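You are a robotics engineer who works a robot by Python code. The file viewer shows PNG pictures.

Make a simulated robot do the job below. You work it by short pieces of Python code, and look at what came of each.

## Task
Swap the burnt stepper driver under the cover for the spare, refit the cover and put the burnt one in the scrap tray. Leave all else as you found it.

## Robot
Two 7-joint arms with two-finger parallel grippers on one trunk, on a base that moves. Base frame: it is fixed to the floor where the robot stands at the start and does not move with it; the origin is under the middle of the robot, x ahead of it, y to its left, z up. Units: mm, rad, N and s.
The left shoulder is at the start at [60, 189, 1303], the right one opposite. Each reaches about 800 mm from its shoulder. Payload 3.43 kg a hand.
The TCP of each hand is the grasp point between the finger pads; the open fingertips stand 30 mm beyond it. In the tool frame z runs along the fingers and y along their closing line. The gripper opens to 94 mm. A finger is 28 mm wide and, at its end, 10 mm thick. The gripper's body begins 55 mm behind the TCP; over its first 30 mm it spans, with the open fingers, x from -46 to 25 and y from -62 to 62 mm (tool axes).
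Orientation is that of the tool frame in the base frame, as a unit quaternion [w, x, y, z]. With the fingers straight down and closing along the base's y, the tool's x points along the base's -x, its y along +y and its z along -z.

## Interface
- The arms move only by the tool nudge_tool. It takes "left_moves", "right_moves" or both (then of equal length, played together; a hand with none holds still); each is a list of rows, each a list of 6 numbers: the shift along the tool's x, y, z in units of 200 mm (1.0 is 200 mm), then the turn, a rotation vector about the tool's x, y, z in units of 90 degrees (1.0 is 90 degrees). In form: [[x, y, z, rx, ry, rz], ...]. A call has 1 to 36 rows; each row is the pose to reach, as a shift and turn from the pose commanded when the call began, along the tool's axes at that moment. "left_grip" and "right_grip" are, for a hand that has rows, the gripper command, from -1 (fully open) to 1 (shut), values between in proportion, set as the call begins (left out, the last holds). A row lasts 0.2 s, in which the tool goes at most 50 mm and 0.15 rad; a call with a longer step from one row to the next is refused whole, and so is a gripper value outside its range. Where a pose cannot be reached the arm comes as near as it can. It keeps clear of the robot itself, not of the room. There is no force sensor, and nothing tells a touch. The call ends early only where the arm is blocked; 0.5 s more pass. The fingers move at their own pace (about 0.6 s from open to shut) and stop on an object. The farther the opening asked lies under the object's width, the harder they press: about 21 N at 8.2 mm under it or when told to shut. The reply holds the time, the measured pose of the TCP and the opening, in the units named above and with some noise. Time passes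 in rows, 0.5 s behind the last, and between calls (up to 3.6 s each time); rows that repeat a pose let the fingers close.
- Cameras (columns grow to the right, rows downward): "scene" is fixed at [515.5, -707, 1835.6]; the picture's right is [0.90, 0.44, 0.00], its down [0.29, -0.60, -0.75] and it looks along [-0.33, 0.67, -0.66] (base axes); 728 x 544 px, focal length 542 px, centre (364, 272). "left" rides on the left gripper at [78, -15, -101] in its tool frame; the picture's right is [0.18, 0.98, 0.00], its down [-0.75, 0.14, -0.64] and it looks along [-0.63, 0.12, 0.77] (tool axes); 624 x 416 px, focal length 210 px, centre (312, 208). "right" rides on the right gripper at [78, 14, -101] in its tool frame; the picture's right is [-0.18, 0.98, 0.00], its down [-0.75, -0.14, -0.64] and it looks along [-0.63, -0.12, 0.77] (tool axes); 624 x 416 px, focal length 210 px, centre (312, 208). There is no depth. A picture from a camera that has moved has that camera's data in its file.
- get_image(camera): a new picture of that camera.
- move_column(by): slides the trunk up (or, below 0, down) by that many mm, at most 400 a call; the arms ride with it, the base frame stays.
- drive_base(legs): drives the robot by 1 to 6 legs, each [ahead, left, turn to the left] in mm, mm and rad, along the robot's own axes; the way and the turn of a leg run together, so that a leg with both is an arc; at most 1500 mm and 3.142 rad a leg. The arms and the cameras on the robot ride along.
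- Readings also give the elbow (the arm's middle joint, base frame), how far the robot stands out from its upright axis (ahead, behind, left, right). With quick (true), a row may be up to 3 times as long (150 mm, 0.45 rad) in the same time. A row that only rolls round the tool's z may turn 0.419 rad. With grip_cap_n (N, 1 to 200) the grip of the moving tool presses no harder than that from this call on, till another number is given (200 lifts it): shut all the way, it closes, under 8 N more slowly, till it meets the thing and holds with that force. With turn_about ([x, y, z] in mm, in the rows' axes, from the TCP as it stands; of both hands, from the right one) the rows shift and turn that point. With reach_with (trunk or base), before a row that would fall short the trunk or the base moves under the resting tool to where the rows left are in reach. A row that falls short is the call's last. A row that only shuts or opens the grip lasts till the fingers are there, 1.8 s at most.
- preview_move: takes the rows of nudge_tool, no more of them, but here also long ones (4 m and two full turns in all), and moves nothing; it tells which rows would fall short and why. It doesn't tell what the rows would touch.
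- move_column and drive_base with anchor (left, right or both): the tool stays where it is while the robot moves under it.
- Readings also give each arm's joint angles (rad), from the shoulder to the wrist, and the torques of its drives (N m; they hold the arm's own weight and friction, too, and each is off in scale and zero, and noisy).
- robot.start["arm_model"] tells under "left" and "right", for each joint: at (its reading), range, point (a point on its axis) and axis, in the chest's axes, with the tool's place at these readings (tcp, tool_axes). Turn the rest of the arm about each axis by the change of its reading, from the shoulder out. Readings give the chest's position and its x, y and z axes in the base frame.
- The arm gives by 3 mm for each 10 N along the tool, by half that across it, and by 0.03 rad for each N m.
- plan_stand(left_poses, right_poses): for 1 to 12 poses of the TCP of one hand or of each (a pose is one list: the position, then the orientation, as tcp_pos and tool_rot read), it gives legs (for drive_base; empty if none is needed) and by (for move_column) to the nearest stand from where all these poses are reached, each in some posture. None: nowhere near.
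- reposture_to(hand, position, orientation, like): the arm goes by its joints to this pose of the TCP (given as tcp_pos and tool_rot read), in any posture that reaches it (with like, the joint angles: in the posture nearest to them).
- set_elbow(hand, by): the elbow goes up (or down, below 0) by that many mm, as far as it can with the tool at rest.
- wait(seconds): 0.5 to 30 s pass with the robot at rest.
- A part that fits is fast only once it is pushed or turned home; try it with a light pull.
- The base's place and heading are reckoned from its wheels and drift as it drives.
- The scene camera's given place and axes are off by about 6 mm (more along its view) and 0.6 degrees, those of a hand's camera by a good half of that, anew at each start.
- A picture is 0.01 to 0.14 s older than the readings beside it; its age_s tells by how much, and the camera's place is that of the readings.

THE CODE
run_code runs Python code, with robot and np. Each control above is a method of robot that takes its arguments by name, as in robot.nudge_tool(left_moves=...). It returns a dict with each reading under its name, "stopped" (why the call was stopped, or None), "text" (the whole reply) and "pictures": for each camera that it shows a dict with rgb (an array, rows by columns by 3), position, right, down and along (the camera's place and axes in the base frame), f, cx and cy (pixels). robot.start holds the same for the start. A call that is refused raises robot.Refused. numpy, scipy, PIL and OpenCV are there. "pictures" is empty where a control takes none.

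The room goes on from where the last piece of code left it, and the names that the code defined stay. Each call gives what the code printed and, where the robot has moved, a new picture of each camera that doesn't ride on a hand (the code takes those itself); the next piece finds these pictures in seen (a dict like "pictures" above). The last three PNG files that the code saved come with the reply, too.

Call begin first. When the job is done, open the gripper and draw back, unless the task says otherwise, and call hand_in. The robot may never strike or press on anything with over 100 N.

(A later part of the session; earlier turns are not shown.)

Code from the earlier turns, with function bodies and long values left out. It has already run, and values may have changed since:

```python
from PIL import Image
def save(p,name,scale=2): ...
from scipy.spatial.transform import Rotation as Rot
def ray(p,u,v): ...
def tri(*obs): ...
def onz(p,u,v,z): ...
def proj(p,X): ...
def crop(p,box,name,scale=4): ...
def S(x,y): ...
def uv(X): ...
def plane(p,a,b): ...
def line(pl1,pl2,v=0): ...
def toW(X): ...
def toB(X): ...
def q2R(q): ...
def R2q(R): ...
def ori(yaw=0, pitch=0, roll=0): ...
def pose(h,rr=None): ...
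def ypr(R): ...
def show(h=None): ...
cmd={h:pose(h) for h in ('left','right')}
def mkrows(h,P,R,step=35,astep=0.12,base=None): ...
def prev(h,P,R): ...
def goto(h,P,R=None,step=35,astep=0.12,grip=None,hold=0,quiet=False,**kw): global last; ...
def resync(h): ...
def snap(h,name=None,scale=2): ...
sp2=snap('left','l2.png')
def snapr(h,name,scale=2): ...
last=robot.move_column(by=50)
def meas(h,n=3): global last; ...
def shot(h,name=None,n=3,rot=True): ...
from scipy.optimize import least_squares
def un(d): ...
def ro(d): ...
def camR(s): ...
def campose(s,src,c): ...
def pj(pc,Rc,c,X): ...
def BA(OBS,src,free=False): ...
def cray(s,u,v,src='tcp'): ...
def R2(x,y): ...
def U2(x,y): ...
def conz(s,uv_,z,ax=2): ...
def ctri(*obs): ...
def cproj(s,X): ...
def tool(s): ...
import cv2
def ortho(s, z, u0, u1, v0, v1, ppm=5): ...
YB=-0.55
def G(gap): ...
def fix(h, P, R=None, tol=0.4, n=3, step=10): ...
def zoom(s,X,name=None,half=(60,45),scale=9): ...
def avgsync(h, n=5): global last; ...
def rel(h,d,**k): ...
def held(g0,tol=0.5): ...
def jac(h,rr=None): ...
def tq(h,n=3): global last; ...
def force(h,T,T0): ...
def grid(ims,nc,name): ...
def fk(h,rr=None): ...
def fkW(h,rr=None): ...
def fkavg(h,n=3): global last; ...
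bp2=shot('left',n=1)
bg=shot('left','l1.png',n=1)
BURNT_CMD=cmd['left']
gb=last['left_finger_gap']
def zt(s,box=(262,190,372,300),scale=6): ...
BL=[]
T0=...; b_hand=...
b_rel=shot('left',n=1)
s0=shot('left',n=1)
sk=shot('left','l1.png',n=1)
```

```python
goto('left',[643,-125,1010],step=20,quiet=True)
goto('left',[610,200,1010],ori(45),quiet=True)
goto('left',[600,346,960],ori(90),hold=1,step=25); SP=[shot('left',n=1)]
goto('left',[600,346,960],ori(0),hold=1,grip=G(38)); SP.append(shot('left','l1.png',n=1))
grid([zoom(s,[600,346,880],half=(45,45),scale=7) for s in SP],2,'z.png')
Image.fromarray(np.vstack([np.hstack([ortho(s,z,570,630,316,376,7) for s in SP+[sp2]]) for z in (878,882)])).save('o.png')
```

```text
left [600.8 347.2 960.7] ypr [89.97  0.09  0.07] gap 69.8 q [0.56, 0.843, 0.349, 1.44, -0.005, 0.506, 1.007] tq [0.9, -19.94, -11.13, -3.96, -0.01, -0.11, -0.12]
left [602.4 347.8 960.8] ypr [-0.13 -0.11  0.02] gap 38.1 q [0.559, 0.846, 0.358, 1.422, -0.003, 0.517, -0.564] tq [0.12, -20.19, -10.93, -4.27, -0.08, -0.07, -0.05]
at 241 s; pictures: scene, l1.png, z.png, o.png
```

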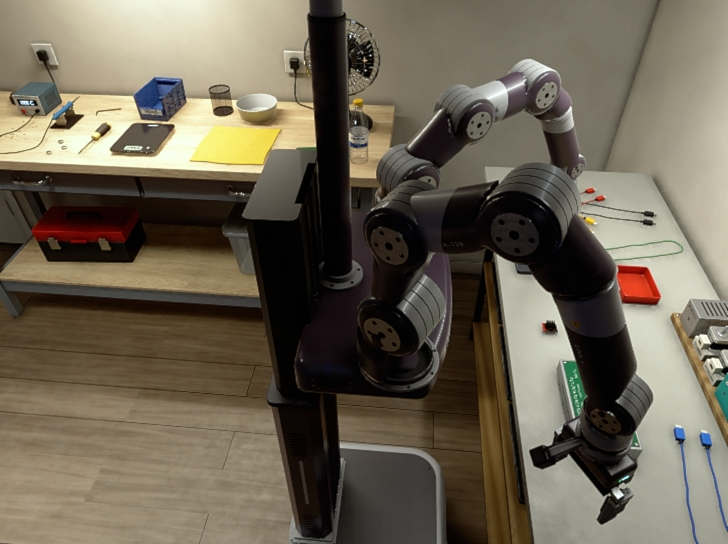

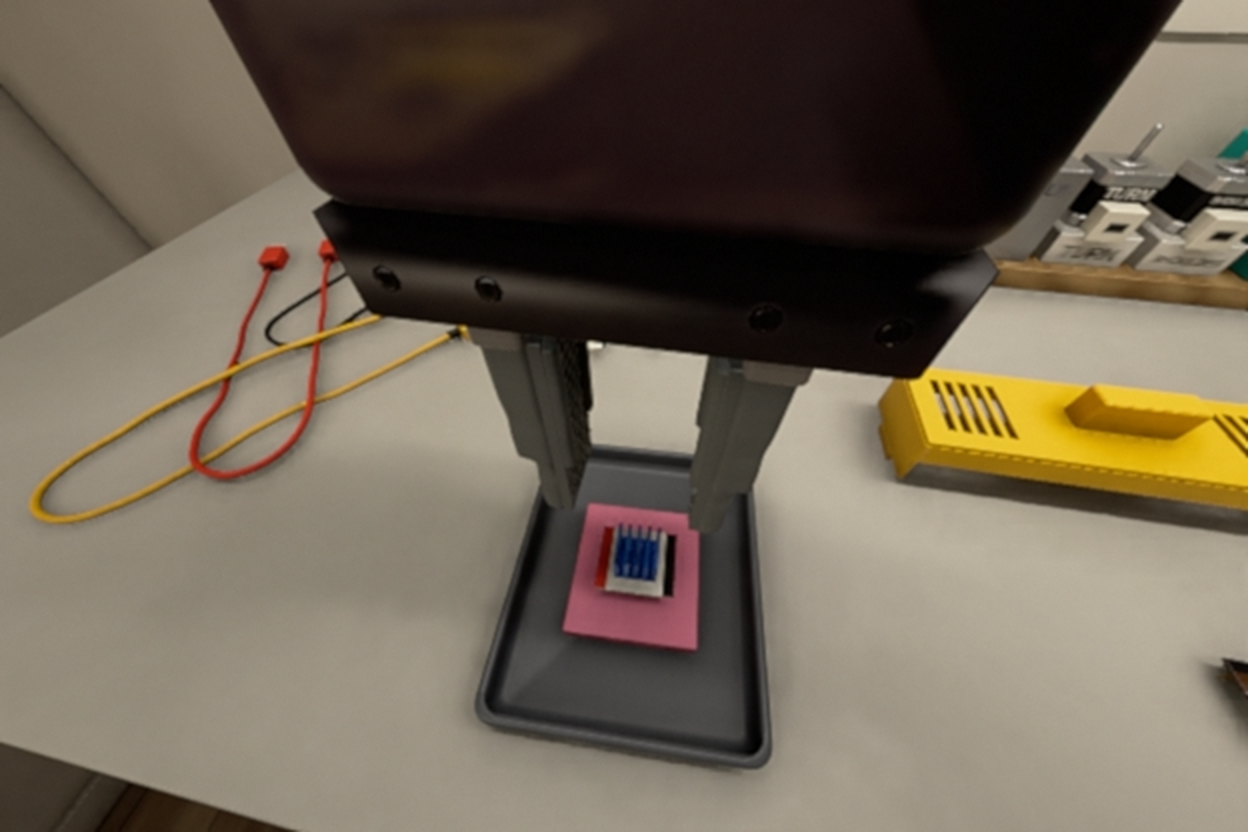

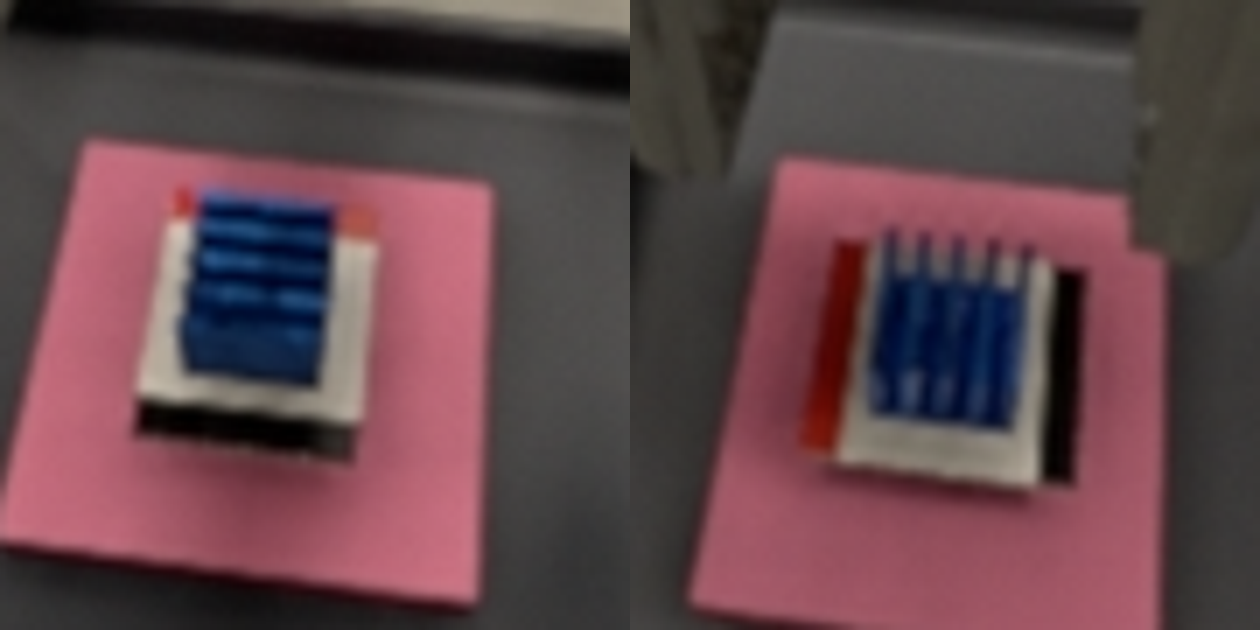

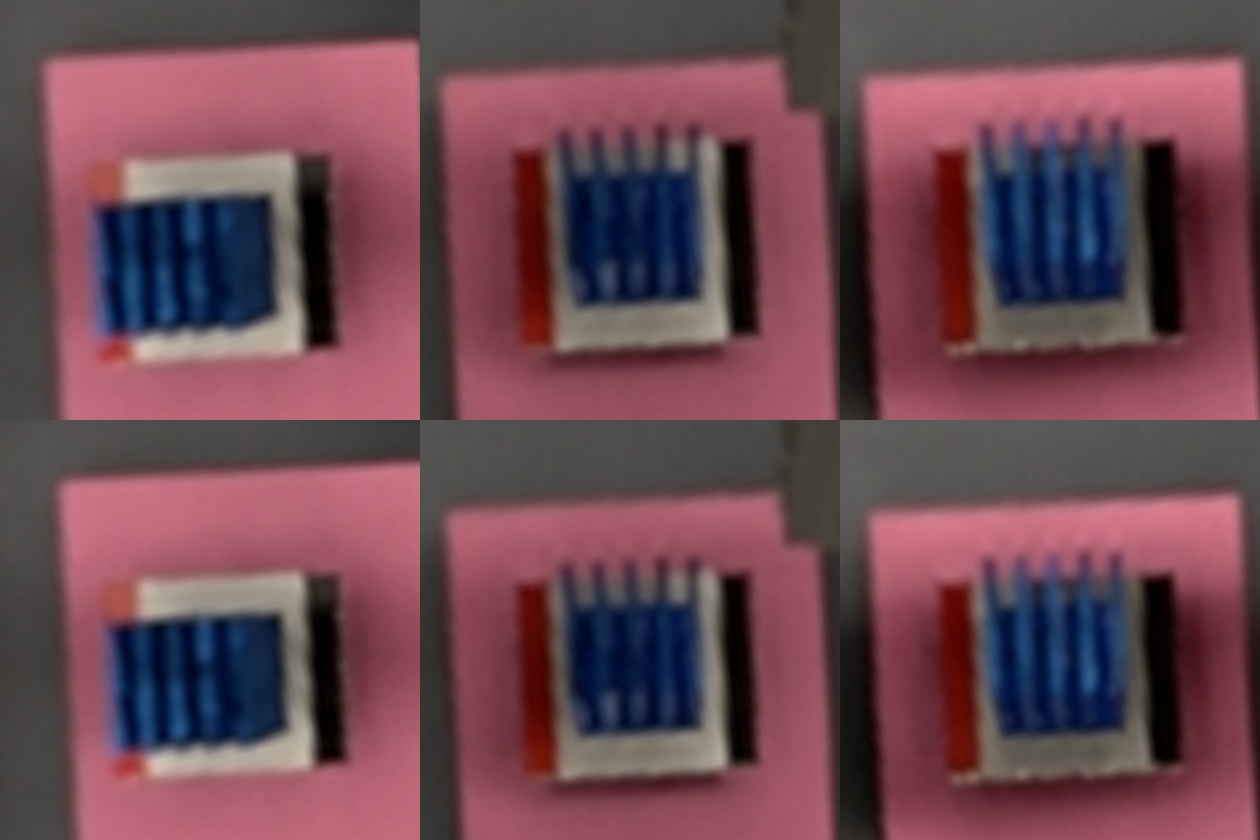

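```python
def level(h):
    p,R=fkavg(h,2); cmd[h]=(cmd[h][0],R); return ypr(R)
print(level('left'))
goto('left',[592.8,343.7,928],ori(2.7),step=8,hold=1)
s1=shot('left',n=1); T0=tq('left',3)
for z in (920,916,913.5):
    goto('left',[592.8,343.7,z],step=2,hold=1,quiet=True); print(z,force('left',tq('left',2),T0),pose('left')[0],ypr(fkW('left')[1]))
s2=shot('left',n=1)
grid([zt(b_rel),zt(s2),zt(bp2),zt(s1)],2,'z.png')
```

```text
[ 0.15 -0.2  -0.03]
left [594.9 344.7 929.9] ypr [ 1.96 -0.13 -0.09] gap 38.1 q [0.564, 0.906, 0.387, 1.403, 0.002, 0.447, -0.536] tq [0.49, -20.05, -11.22, -4.25, -0.06, -0.01, -0.06]
920 [-0.11 -0.05  0.35] [595.72 344.16 921.4 ] [ 2.06  0.02 -0.05]
916 [-0.11  0.01 -0.34] [595.49 343.82 917.5 ] [ 2.06 -0.03 -0.08]
913.5 [-0.06 -0.11  0.31] [594.84 344.38 916.1 ] [ 2.06 -0.08 -0.11]
at 250 s; pictures: scene, z.png
```

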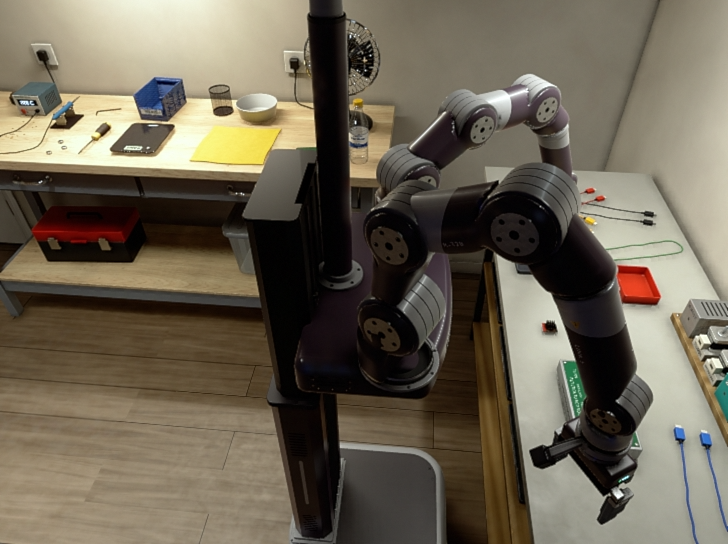

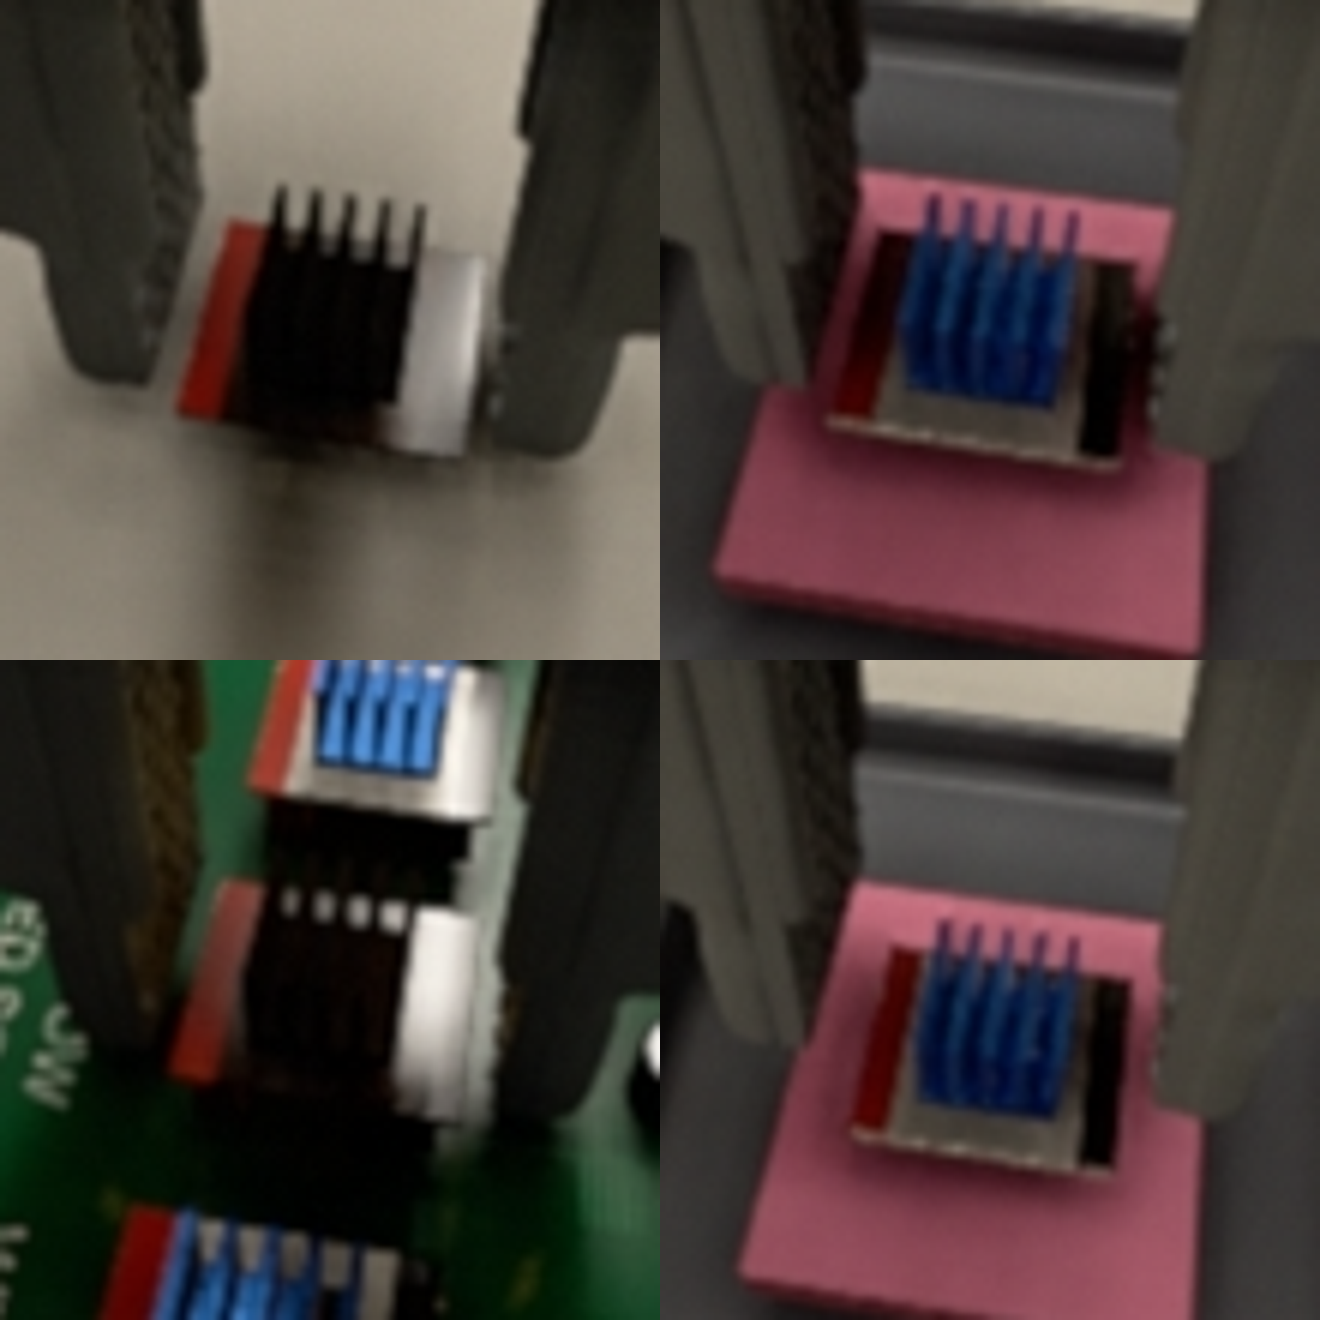

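```python
goto('left',cmd['left'][0]+[0,0.7,0],ori(3.1),hold=4,grip=G(25))
T0=tq('left',3); z0=cmd['left'][0][2]
for k in range(12):
    rel('left',[0,0,-0.8],hold=1,quiet=True); F=force('left',tq('left',2),T0); print(cmd['left'][0],F,pose('left')[0])
    if F[2]>1.5: break
s3=shot('left',n=1); grid([zt(b_rel),zt(s3)],2,'z.png')
```

```text
left [595.1 345.9 913.6] ypr [ 2.44  0.34 -0.07] gap 24.9 q [0.567, 0.941, 0.394, 1.381, 0.01, 0.421, -0.539] tq [0.91, -20.09, -11.24, -4.25, -0.06, -0.02, -0.08]
[592.8 344.4 912.7] [-0.15  0.08  0.09] [594.77 345.36 914.5 ]
[592.8 344.4 911.9] [-0.14 -0.01  0.17] [596.15 346.24 913.5 ]
[592.8 344.4 911.1] [-0.1   0.23  0.21] [596.09 346.37 913.5 ]
[592.8 344.4 910.3] [-0.11  0.14  0.53] [595.47 346.7  912.8 ]
[592.8 344.4 909.5] [0.1  1.06 3.18] [595.58 346.13 912.7 ]
at 258 s; pictures: scene, z.png
```

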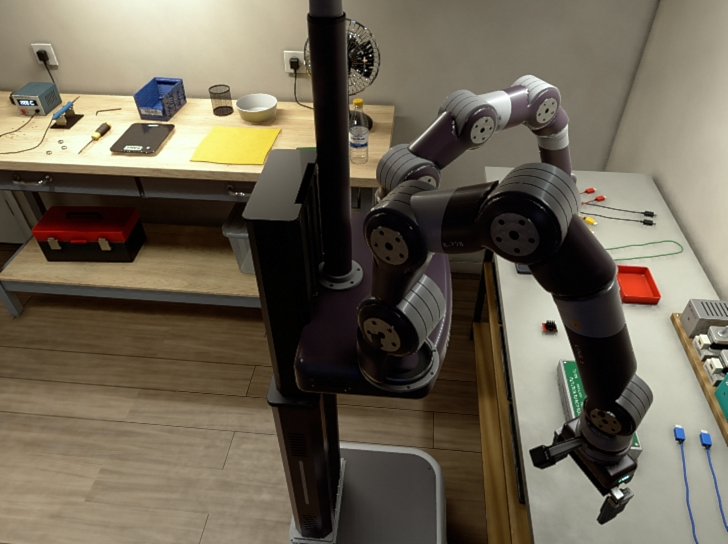

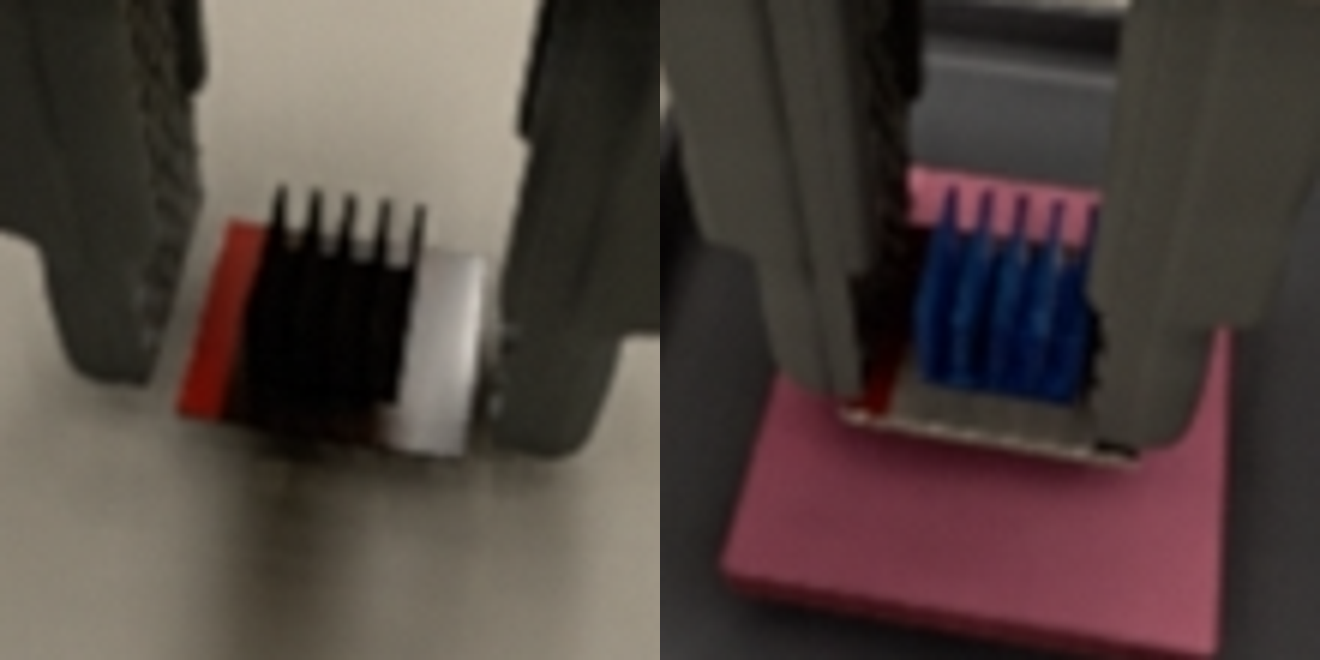

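```python
rel('left',[0,0,1.2],hold=1,quiet=True)
rel('left',[0,-1.0,0],hold=1,quiet=True)
rel('left',[0,0,-0.3],hold=1,quiet=True)
s4=shot('left',n=1); T0=tq('left',2)
rel('left',[0,0,0],grip=1,hold=6); gs=last['left_finger_gap']; print(force('left',tq('left',2),T0))
s5=shot('left',n=1); SPARE_PICK=cmd['left']
for dz in (2,4,7,12,20):
    goto('left',SPARE_PICK[0]+[0,0,dz],step=1.5,hold=1,quiet=True); print(dz,force('left',tq('left',2),T0),last['left_finger_gap'])
    if not held(gs): break
s6=shot('left','l1.png',n=1)
grid([zt(s4),zt(s5),zt(b_hand),zt(s6)],2,'z.png')
```

```text
left [595.1 343.9 911.9] ypr [ 2.44  0.32 -0.18] gap 17.2 q [0.564, 0.949, 0.394, 1.375, 0.009, 0.419, -0.534] tq [0.57, -18.36, -10.0, -3.21, -0.05, 0.02, -0.08]
[0.11 0.38 0.6 ]
2 [ 0.07  0.47 -3.86] 17.2
4 [ 0.04  0.43 -3.55] 17.2
7 [-0.02  0.17 -3.25] 17.2
12 [-0.02  0.44 -3.37] 17.2
20 [ 0.11  0.42 -3.92] 17.2
at 271 s; pictures: scene, l1.png, z.png
```

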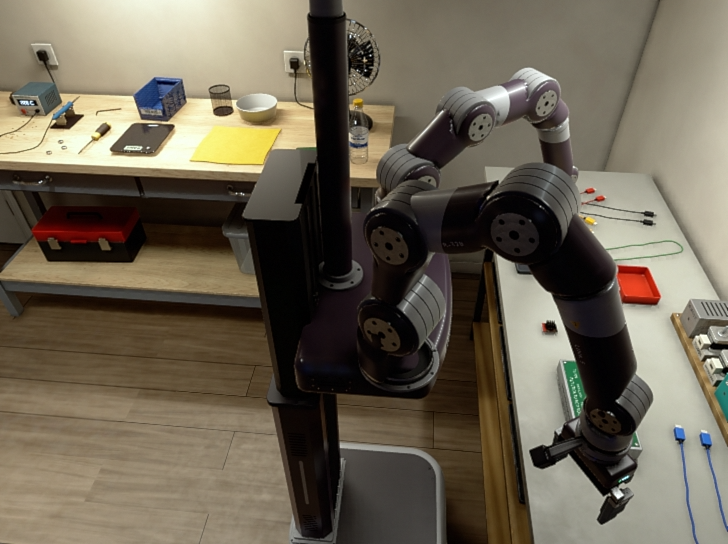

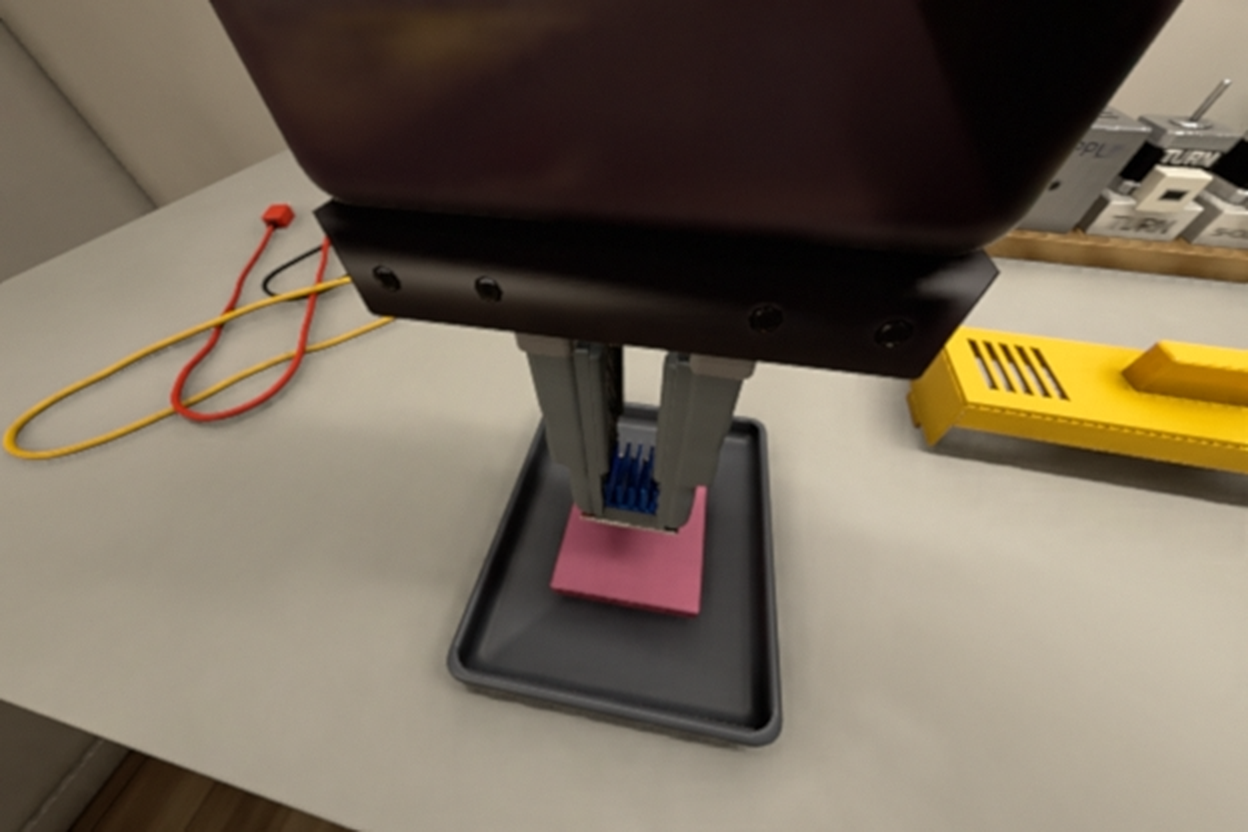

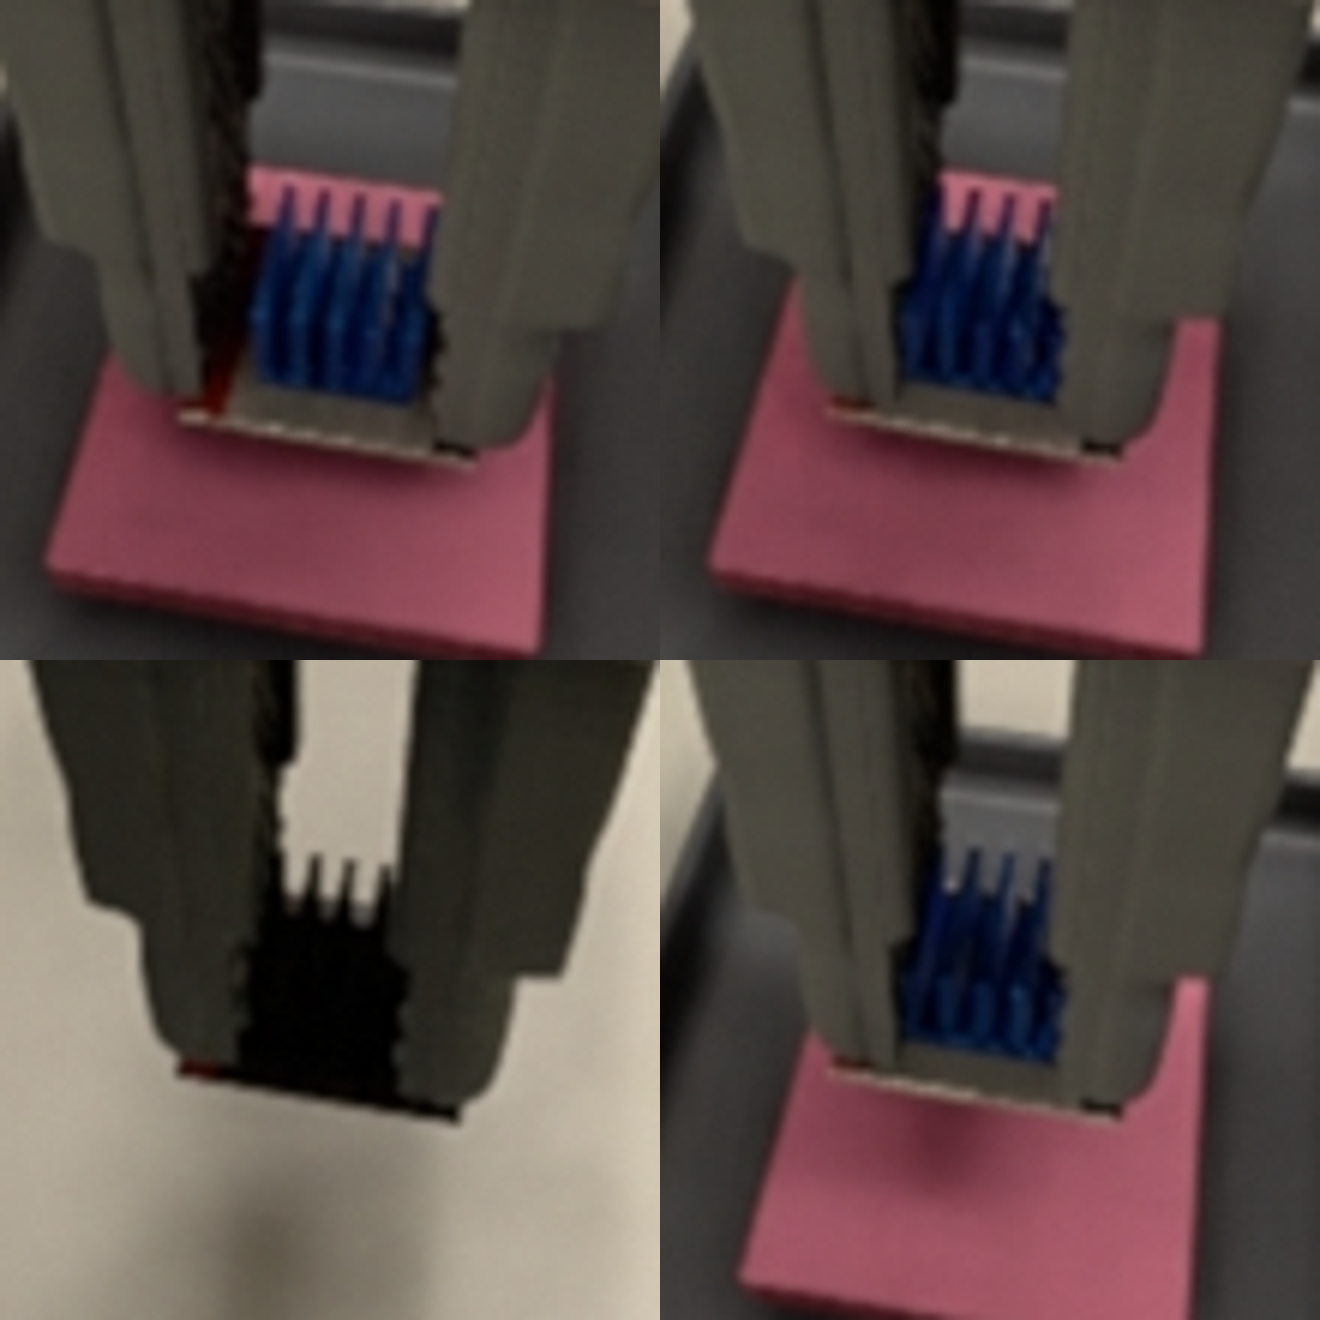

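```python
goto('left',[593,344,990],step=10,hold=1,quiet=True)
if held(gs):
    goto('left',[570,190,990],ori(90+YB),step=14,hold=1,quiet=True); s_hand=shot('left',n=1)
if held(gs):
    goto('left',[641,-155,988],ori(90+YB+0.25),step=16,hold=1)
    print(level('left'))
    goto('left',[641,-155,968],ori(89.7,0.1,0.05),step=5,hold=1); held(gs)
    i1=shot('left','l1.png',n=1); i1['fk']=fkW('left'); print(i1['fk'][0]-bg['fk'][0],ypr(i1['fk'][1]))
    grid([zt(b_hand),zt(s_hand),zt(BL[-1]),zt(i1)],2,'z.png')
```

```text
left [ 638.  -154.5  987.1] ypr [89.46  0.23 -0.12] gap 17.2 q [-0.579, 0.909, 0.288, 1.243, -0.005, 0.7, 2.136] tq [0.8, -22.05, -12.23, -5.2, -0.01, -0.11, -0.03]
[89.35  0.04 -0.28]
left [ 637.2 -155.5  968.2] ypr [89.97  0.25  0.04] gap 17.2 q [-0.579, 0.96, 0.295, 1.211, -0.007, 0.677, 2.147] tq [0.55, -21.96, -12.02, -5.13, -0.02, -0.09, -0.11]
[-3.71 -0.92 19.79] [89.88  0.24 -0.08]
at 285 s; pictures: scene, l1.png, z.png
```

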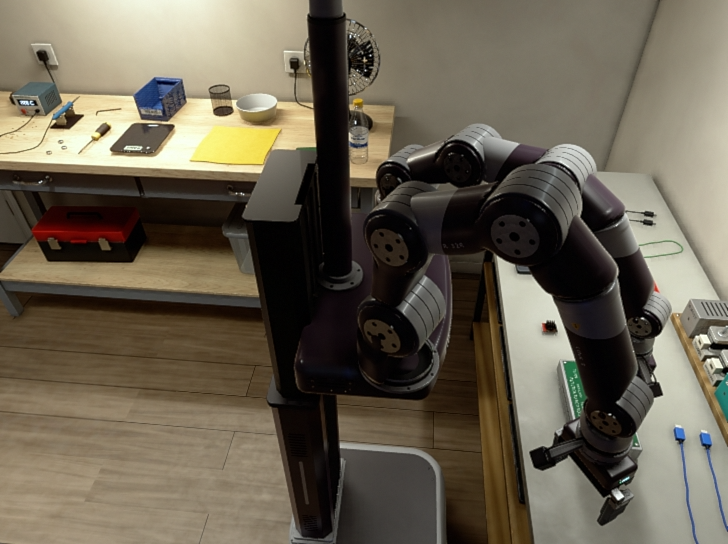

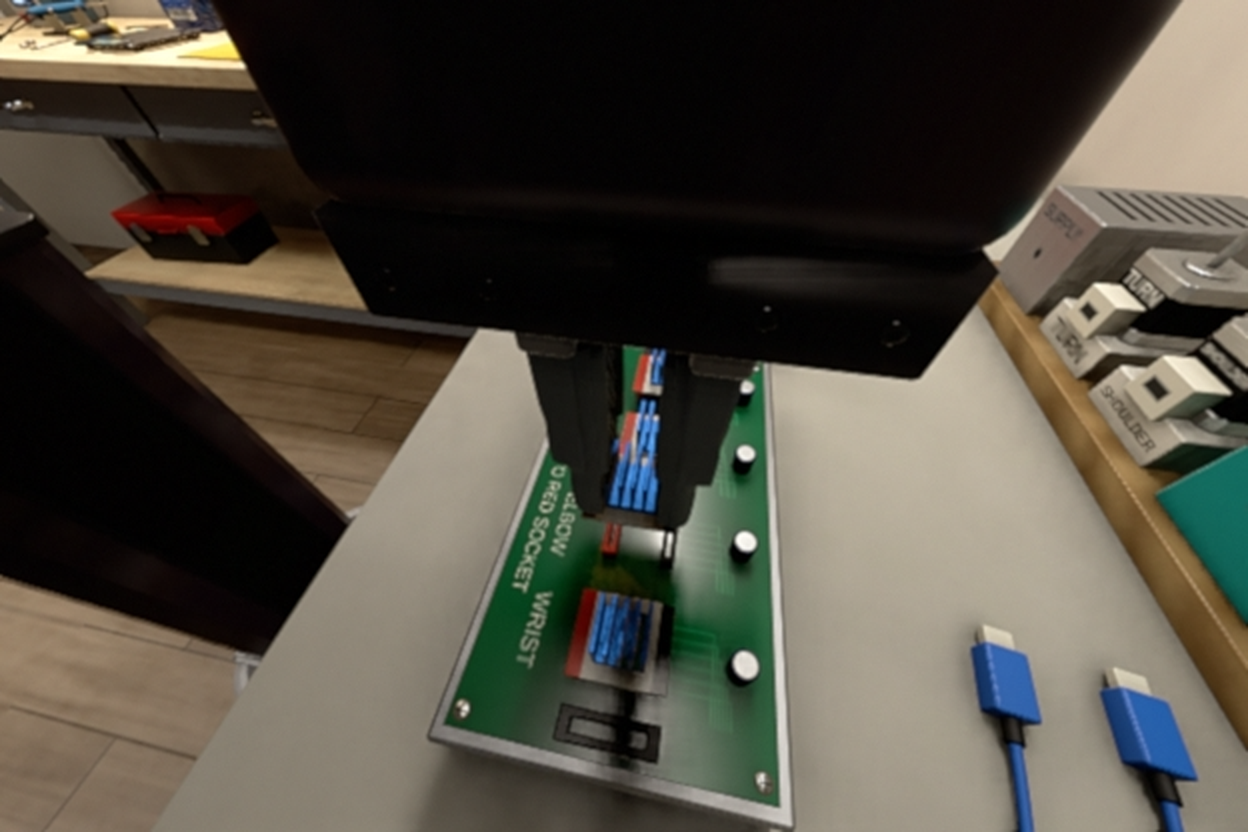

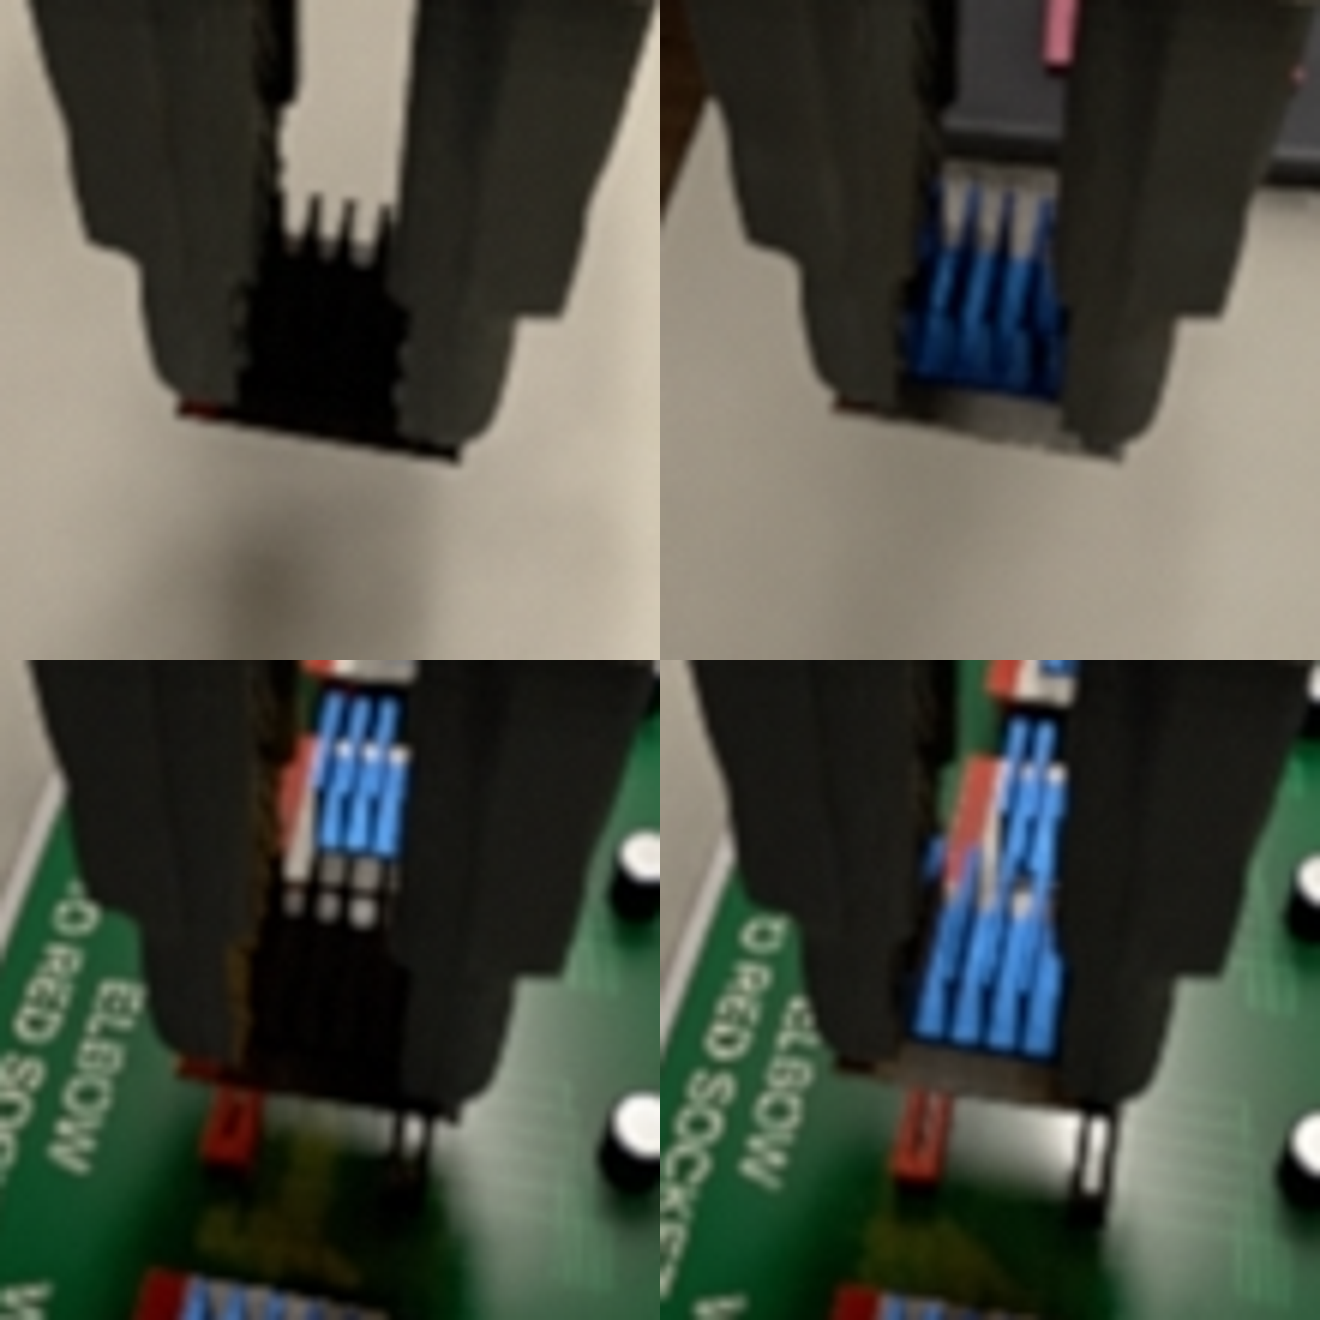

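```python
FEAT=[(684.3,-155.6,907,7,7),(683.8,-200,907,7,7),(684.8,-111,907,6,6),(590.3,-227.8,895.5,5,5),(690.9,-228.5,895.5,5,5),
      (611,-191,894,6,9),(611,-208,894,6,9),(600,-172,894,5,9),(627,-212,910,5,5),(802,-175,862,14,14),(802,-160,861,12,9),(845,-175,862,14,14)]
def patch(s,f,ppm=4):
    im=ortho(s,f[2],f[0]-f[3],f[0]+f[3],f[1]-f[4],f[1]+f[4],ppm).astype('f4'); return im
def hp(im): return im-cv2.GaussianBlur(im,(0,0),10)
def locate(s,ref,feats=FEAT,init=None,verbose=False):
    cur=dict(s); R_fk=s['fk'][1] if 'fk' in s else s['tcp'][1]
    cur['tcp']=(s['tcp'][0].copy() if init is None else np.array(init,float),R_fk)
    for it in range(4):
        Xs=[];uvs=[];sc=[]
        m=5 if it==0 else 2
        for f in feats:
            big=(f[0],f[1],f[2],f[3]+m,f[4]+m)
            A=hp(patch(ref,big))[4*m:-4*m,4*m:-4*m]; B=hp(patch(cur,big))
            cc=cv2.matchTemplate(B,np.ascontiguousarray(A),cv2.TM_CCOEFF_NORMED); _,mx,_,(x,y)=cv2.minMaxLoc(cc)
            if mx<0.7 or x in(0,cc.shape[1]-1) or y in (0,cc.shape[0]-1): sc.append(0); continue
            dx=.5*(cc[y,x-1]-cc[y,x+1])/(cc[y,x-1]-2*mx+cc[y,x+1]); dy=.5*(cc[y-1,x]-cc[y+1,x])/(cc[y-1,x]-2*mx+cc[y+1,x])
            X=np.array(f[:3]); Xs.append(X); uvs.append(cproj(cur,X+[-(y+dy-4*m)/4,-(x+dx-4*m)/4,0])[0]); sc.append(mx)
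        Xs=np.array(Xs); uvs=np.array(uvs)
        def res(x):
            t=dict(cur); t['tcp']=(x[:3],Rot.from_rotvec(x[3:]).as_matrix()@R_fk)
            return np.r_[(cproj(t,Xs)-uvs).ravel()/0.12,x[3:]/0.003]
        o=least_squares(res,np.r_[cur['tcp'][0],0,0,0],loss='soft_l1',x_scale=[1,1,1,.005,.005,.005])
        cur['tcp']=(o.x[:3],Rot.from_rotvec(o.x[3:]).as_matrix()@R_fk)
    if verbose: print(np.array(sc),(o.fun[:-3]*.12))
    return cur['tcp']+(len(Xs),float(np.sqrt((o.fun[:-3]**2).mean())*.12))
REF=dict(bg); REF['tcp']=(np.array([642.3,-155,942.0]),bg['fk'][1])
for s,dz in zip(BL,(1.5,3,4.5,6,7.5,9,11,13,16,20)):
    p,R,n,e=locate(s,REF); print(dz,p-REF['tcp'][0],ypr(R),n,round(e,2))
p,R,n,e=locate(i1,REF,verbose=True); print(p-REF['tcp'][0],ypr(R),n,e)
# in-hand place of a driver from its corner and fin-tip pixels (6x crop coordinates)
def Z6(x,y): return 624-(262+x/6),416-(190+y/6)
T=tool(bg)
for nm,pts,tips in (('burnt',[(177,415),(460,464)],[(316,192),(351,197),(386,203)]),('spare',[(172,412),(464,463)],[(313,183),(349,189),(385,195)])):
    for z in (30,32,34):
        a,b=[conz(T,Z6(*q),z+1.0) for q in pts]; t=[conz(T,Z6(*q),z-15) for q in tips]
        print(nm,z,(a+b)/2,np.linalg.norm(a-b).round(2),t[1])
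```

```text
1.5 [ 0.03  0.   -0.01] [89.71  0.15  0.15] 12 0.02
3 [ 0.28 -0.27  3.03] [89.7   0.14  0.1 ] 12 0.04
4.5 [ 0.14 -0.32  5.04] [89.69  0.17  0.11] 12 0.05
6 [ 0.99 -0.27  5.99] [89.68  0.18  0.07] 12 0.06
7.5 [ 0.86 -0.35  7.01] [89.68  0.21  0.07] 12 0.05
9 [ 0.66 -0.47  9.34] [89.69  0.19  0.07] 12 0.04
11 [ 0.59 -0.57 11.  ] [89.71  0.15  0.09] 12 0.06
13 [ 0.39 -0.79 13.14] [89.69  0.21  0.06] 12 0.07
16 [ 0.38  0.16 16.53] [89.69  0.28  0.07] 12 0.06
20 [ 0.33  0.06 20.37] [89.7   0.27  0.04] 12 0.07
[0.99 0.99 0.99 0.98 0.96 0.95 0.95 0.97 0.98 0.91 0.95 0.89] [-0.03 -0.06 -0.01  0.02  0.09 -0.1  -0.09  0.1   0.01 -0.28  0.01  0.04
  0.09  0.13  0.1   0.02 -0.08 -0.11 -0.07  0.01 -0.01  0.08  0.03  0.03]
[-3.47 -0.77 26.25] [89.93  0.39 -0.1 ] 12 0.0880298247805172
burnt 30 [15.78  0.1  31.  ] 32.76 [-6.98  0.07 15.  ]
burnt 32 [14.85  0.25 33.  ] 33.25 [-8.43  0.24 17.  ]
burnt 34 [13.92  0.4  35.  ] 33.75 [-9.88  0.41 19.  ]
spare 30 [15.55  0.21 31.  ] 33.86 [-8.08  0.48 15.  ]
spare 32 [14.62  0.36 33.  ] 34.36 [-9.54  0.65 17.  ]
spare 34 [13.68  0.52 35.  ] 34.87 [-11.01   0.83  19.  ]
at 285 s; pictures: none, as the robot has not moved
```

```python
def look(ref=None,feats=None,init=None):
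    s=snap('left'); s['fk']=fkW('left'); p,R,n,e=locate(s,ref or REF,feats or FEAT,init=init); s['loc']=(p,R); s['n']=(n,round(e,2)); return s
def servo(P,R,tol=0.25,n=5,ref=None,feats=None,step=3):
    P=np.array(P,float)
    for i in range(n+1):
        robot.wait(seconds=0.5); s=look(ref,feats); p,Rm=s['loc']; d=P-p; dR=R@Rm.T
        print('at',p,ypr(Rm),s['n'])
        if (np.abs(d[:2]).max()<tol and abs(d[2])<0.8 and np.degrees(Rot.from_matrix(dR).magnitude())<0.25) or i==n: break
        assert s['n'][0]>=5
        k=1.0 if np.linalg.norm(d)>1.5 else 0.8
        goto('left',cmd['left'][0]+k*d,Rot.from_rotvec(0.8*Rot.from_matrix(dR).as_rotvec()).as_matrix()@cmd['left'][1],step=step,hold=2,quiet=True)
    return s
TG=np.array([642.3,-154.05,939.5]); RT=ori(89.55,0.12,0.1)
s=servo(TG+[0,0,18],RT,tol=0.5,n=2)
s=servo(TG+[0,0,11],RT); held(gs)
grid([zt(BL[6]),zt(s)],2,'z.png')
```

```text
at [ 638.82 -155.76  968.27] [89.94  0.38 -0.1 ] (12, 0.08)
at [ 642.91 -153.51  957.78] [89.37  0.05  0.05] (12, 0.08)
at [ 642.88 -153.54  957.78] [89.38  0.03  0.05] (12, 0.08)
at [ 642.88 -153.54  957.78] [89.37  0.04  0.05] (12, 0.08)
at [ 641.84 -154.18  950.45] [89.65  0.1   0.19] (12, 0.05)
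at [ 641.83 -154.18  950.45] [89.65  0.11  0.2 ] (12, 0.05)
at [ 642.77 -154.1   950.46] [89.65  0.06  0.2 ] (12, 0.04)
at [ 642.66 -154.16  949.36] [89.65  0.04  0.17] (12, 0.03)
at [ 642.43 -153.25  950.41] [89.65  0.11  0.18] (12, 0.05)
at 295 s; pictures: scene, z.png
```

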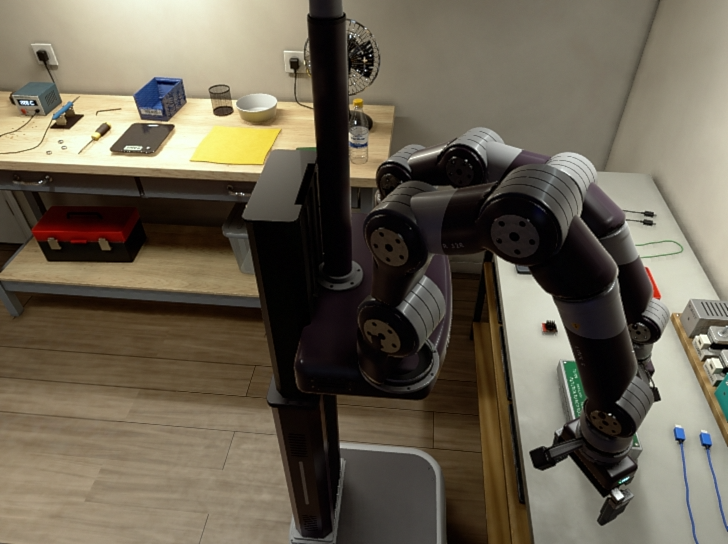

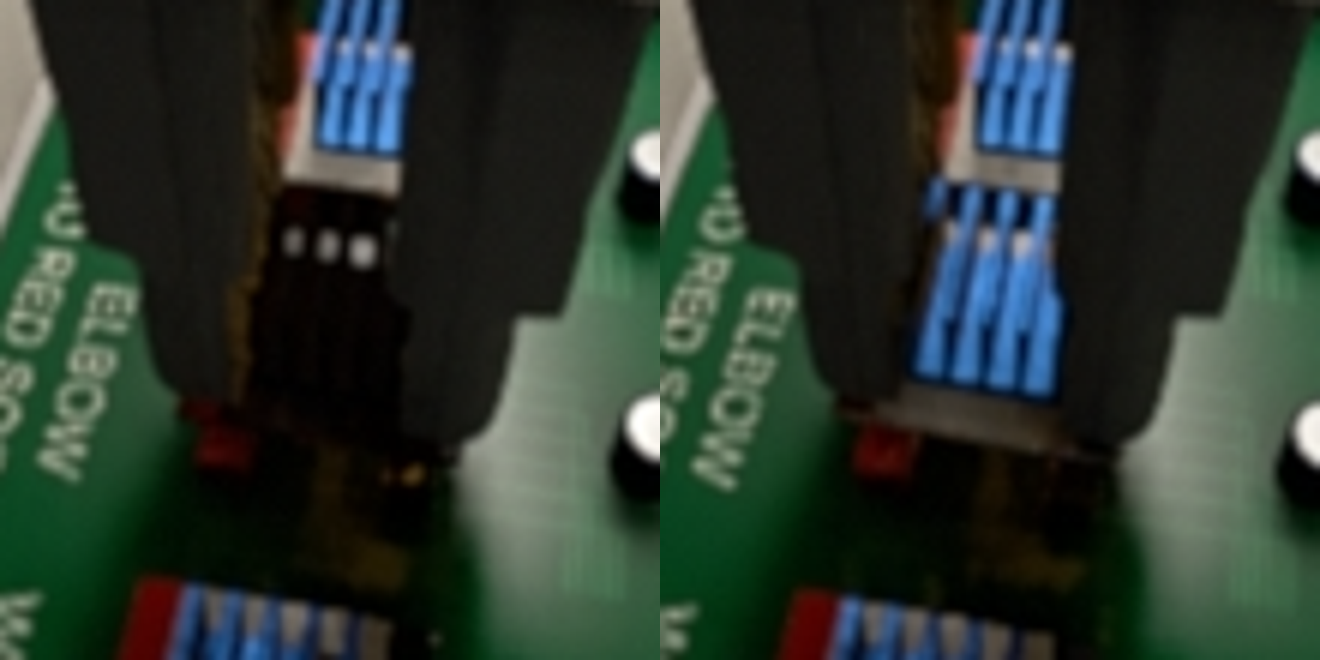

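```python
rel('left',[0,-0.4,0],hold=1,quiet=True)
T0=tq('left',4); INS=[]
corr=np.zeros(3)
for k in range(16):
    rel('left',corr+[0,0,-1.0],step=1,hold=1,quiet=True)
    F=force('left',tq('left',2),T0); s=look(); INS.append(s); p,R=s['loc']
    print(k,'cmdz',cmd['left'][0][2].round(1),'rel',p-TG,ypr(R),'F',F,last['left_finger_gap'])
    corr=np.r_[0.35*(TG-p)[:2],0] if F[2]<1 else np.zeros(3)
    if F[2]>5 or np.linalg.norm(F[:2])>5 or not held(gs): break
grid([zt(bg),zt(s)],2,'z.png')
```

```text
0 cmdz 949.8 rel [ 0.14 -0.23 10.85] [89.65  0.05  0.17] F [ 0.1  -0.12 -0.03] 17.2
1 cmdz 948.8 rel [ 0.06 -0.46  8.84] [89.64  0.07  0.19] F [-0.14  0.02 -0.03] 17.2
2 cmdz 947.8 rel [ 0.08 -0.44  8.85] [89.65  0.05  0.2 ] F [ 0.16  0.11 -0.07] 17.2
3 cmdz 946.8 rel [-0.15  0.41  6.82] [89.65  0.05  0.22] F [-0.08  0.02  0.04] 17.2
4 cmdz 945.8 rel [-0.23  0.37  5.82] [89.65  0.03  0.22] F [0.01 0.03 0.1 ] 17.2
5 cmdz 944.8 rel [-0.18  0.13  4.79] [89.66  0.02  0.17] F [ 0.42 -0.5   0.64] 17.2
6 cmdz 943.8 rel [-0.17  0.07  3.75] [89.65  0.07  0.19] F [ 0.39 -0.24  0.35] 17.2
7 cmdz 942.8 rel [-0.01 -0.08  2.76] [89.18  0.11 -0.14] F [-0.48 -0.2   0.36] 17.2
8 cmdz 941.8 rel [ 0.05 -0.02  2.4 ] [89.34  0.15  0.07] F [ 0.15 -0.39 -0.12] 17.2
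9 cmdz 940.8 rel [-0.05 -0.11  1.43] [89.35  0.11  0.08] F [ 0.03 -0.15 -0.27] 17.2
10 cmdz 939.8 rel [-0.12 -0.2   0.44] [89.34  0.13  0.08] F [ 0.13  0.03 -0.09] 17.2
11 cmdz 938.8 rel [-0.06 -0.23  0.25] [89.34  0.14 -0.04] F [0.66 0.19 3.15] 17.2
12 cmdz 937.8 rel [-0.02 -0.2   0.27] [89.33  0.1   0.  ] F [-1.95 -2.06  8.76] 17.2
at 312 s; pictures: scene, z.png
```

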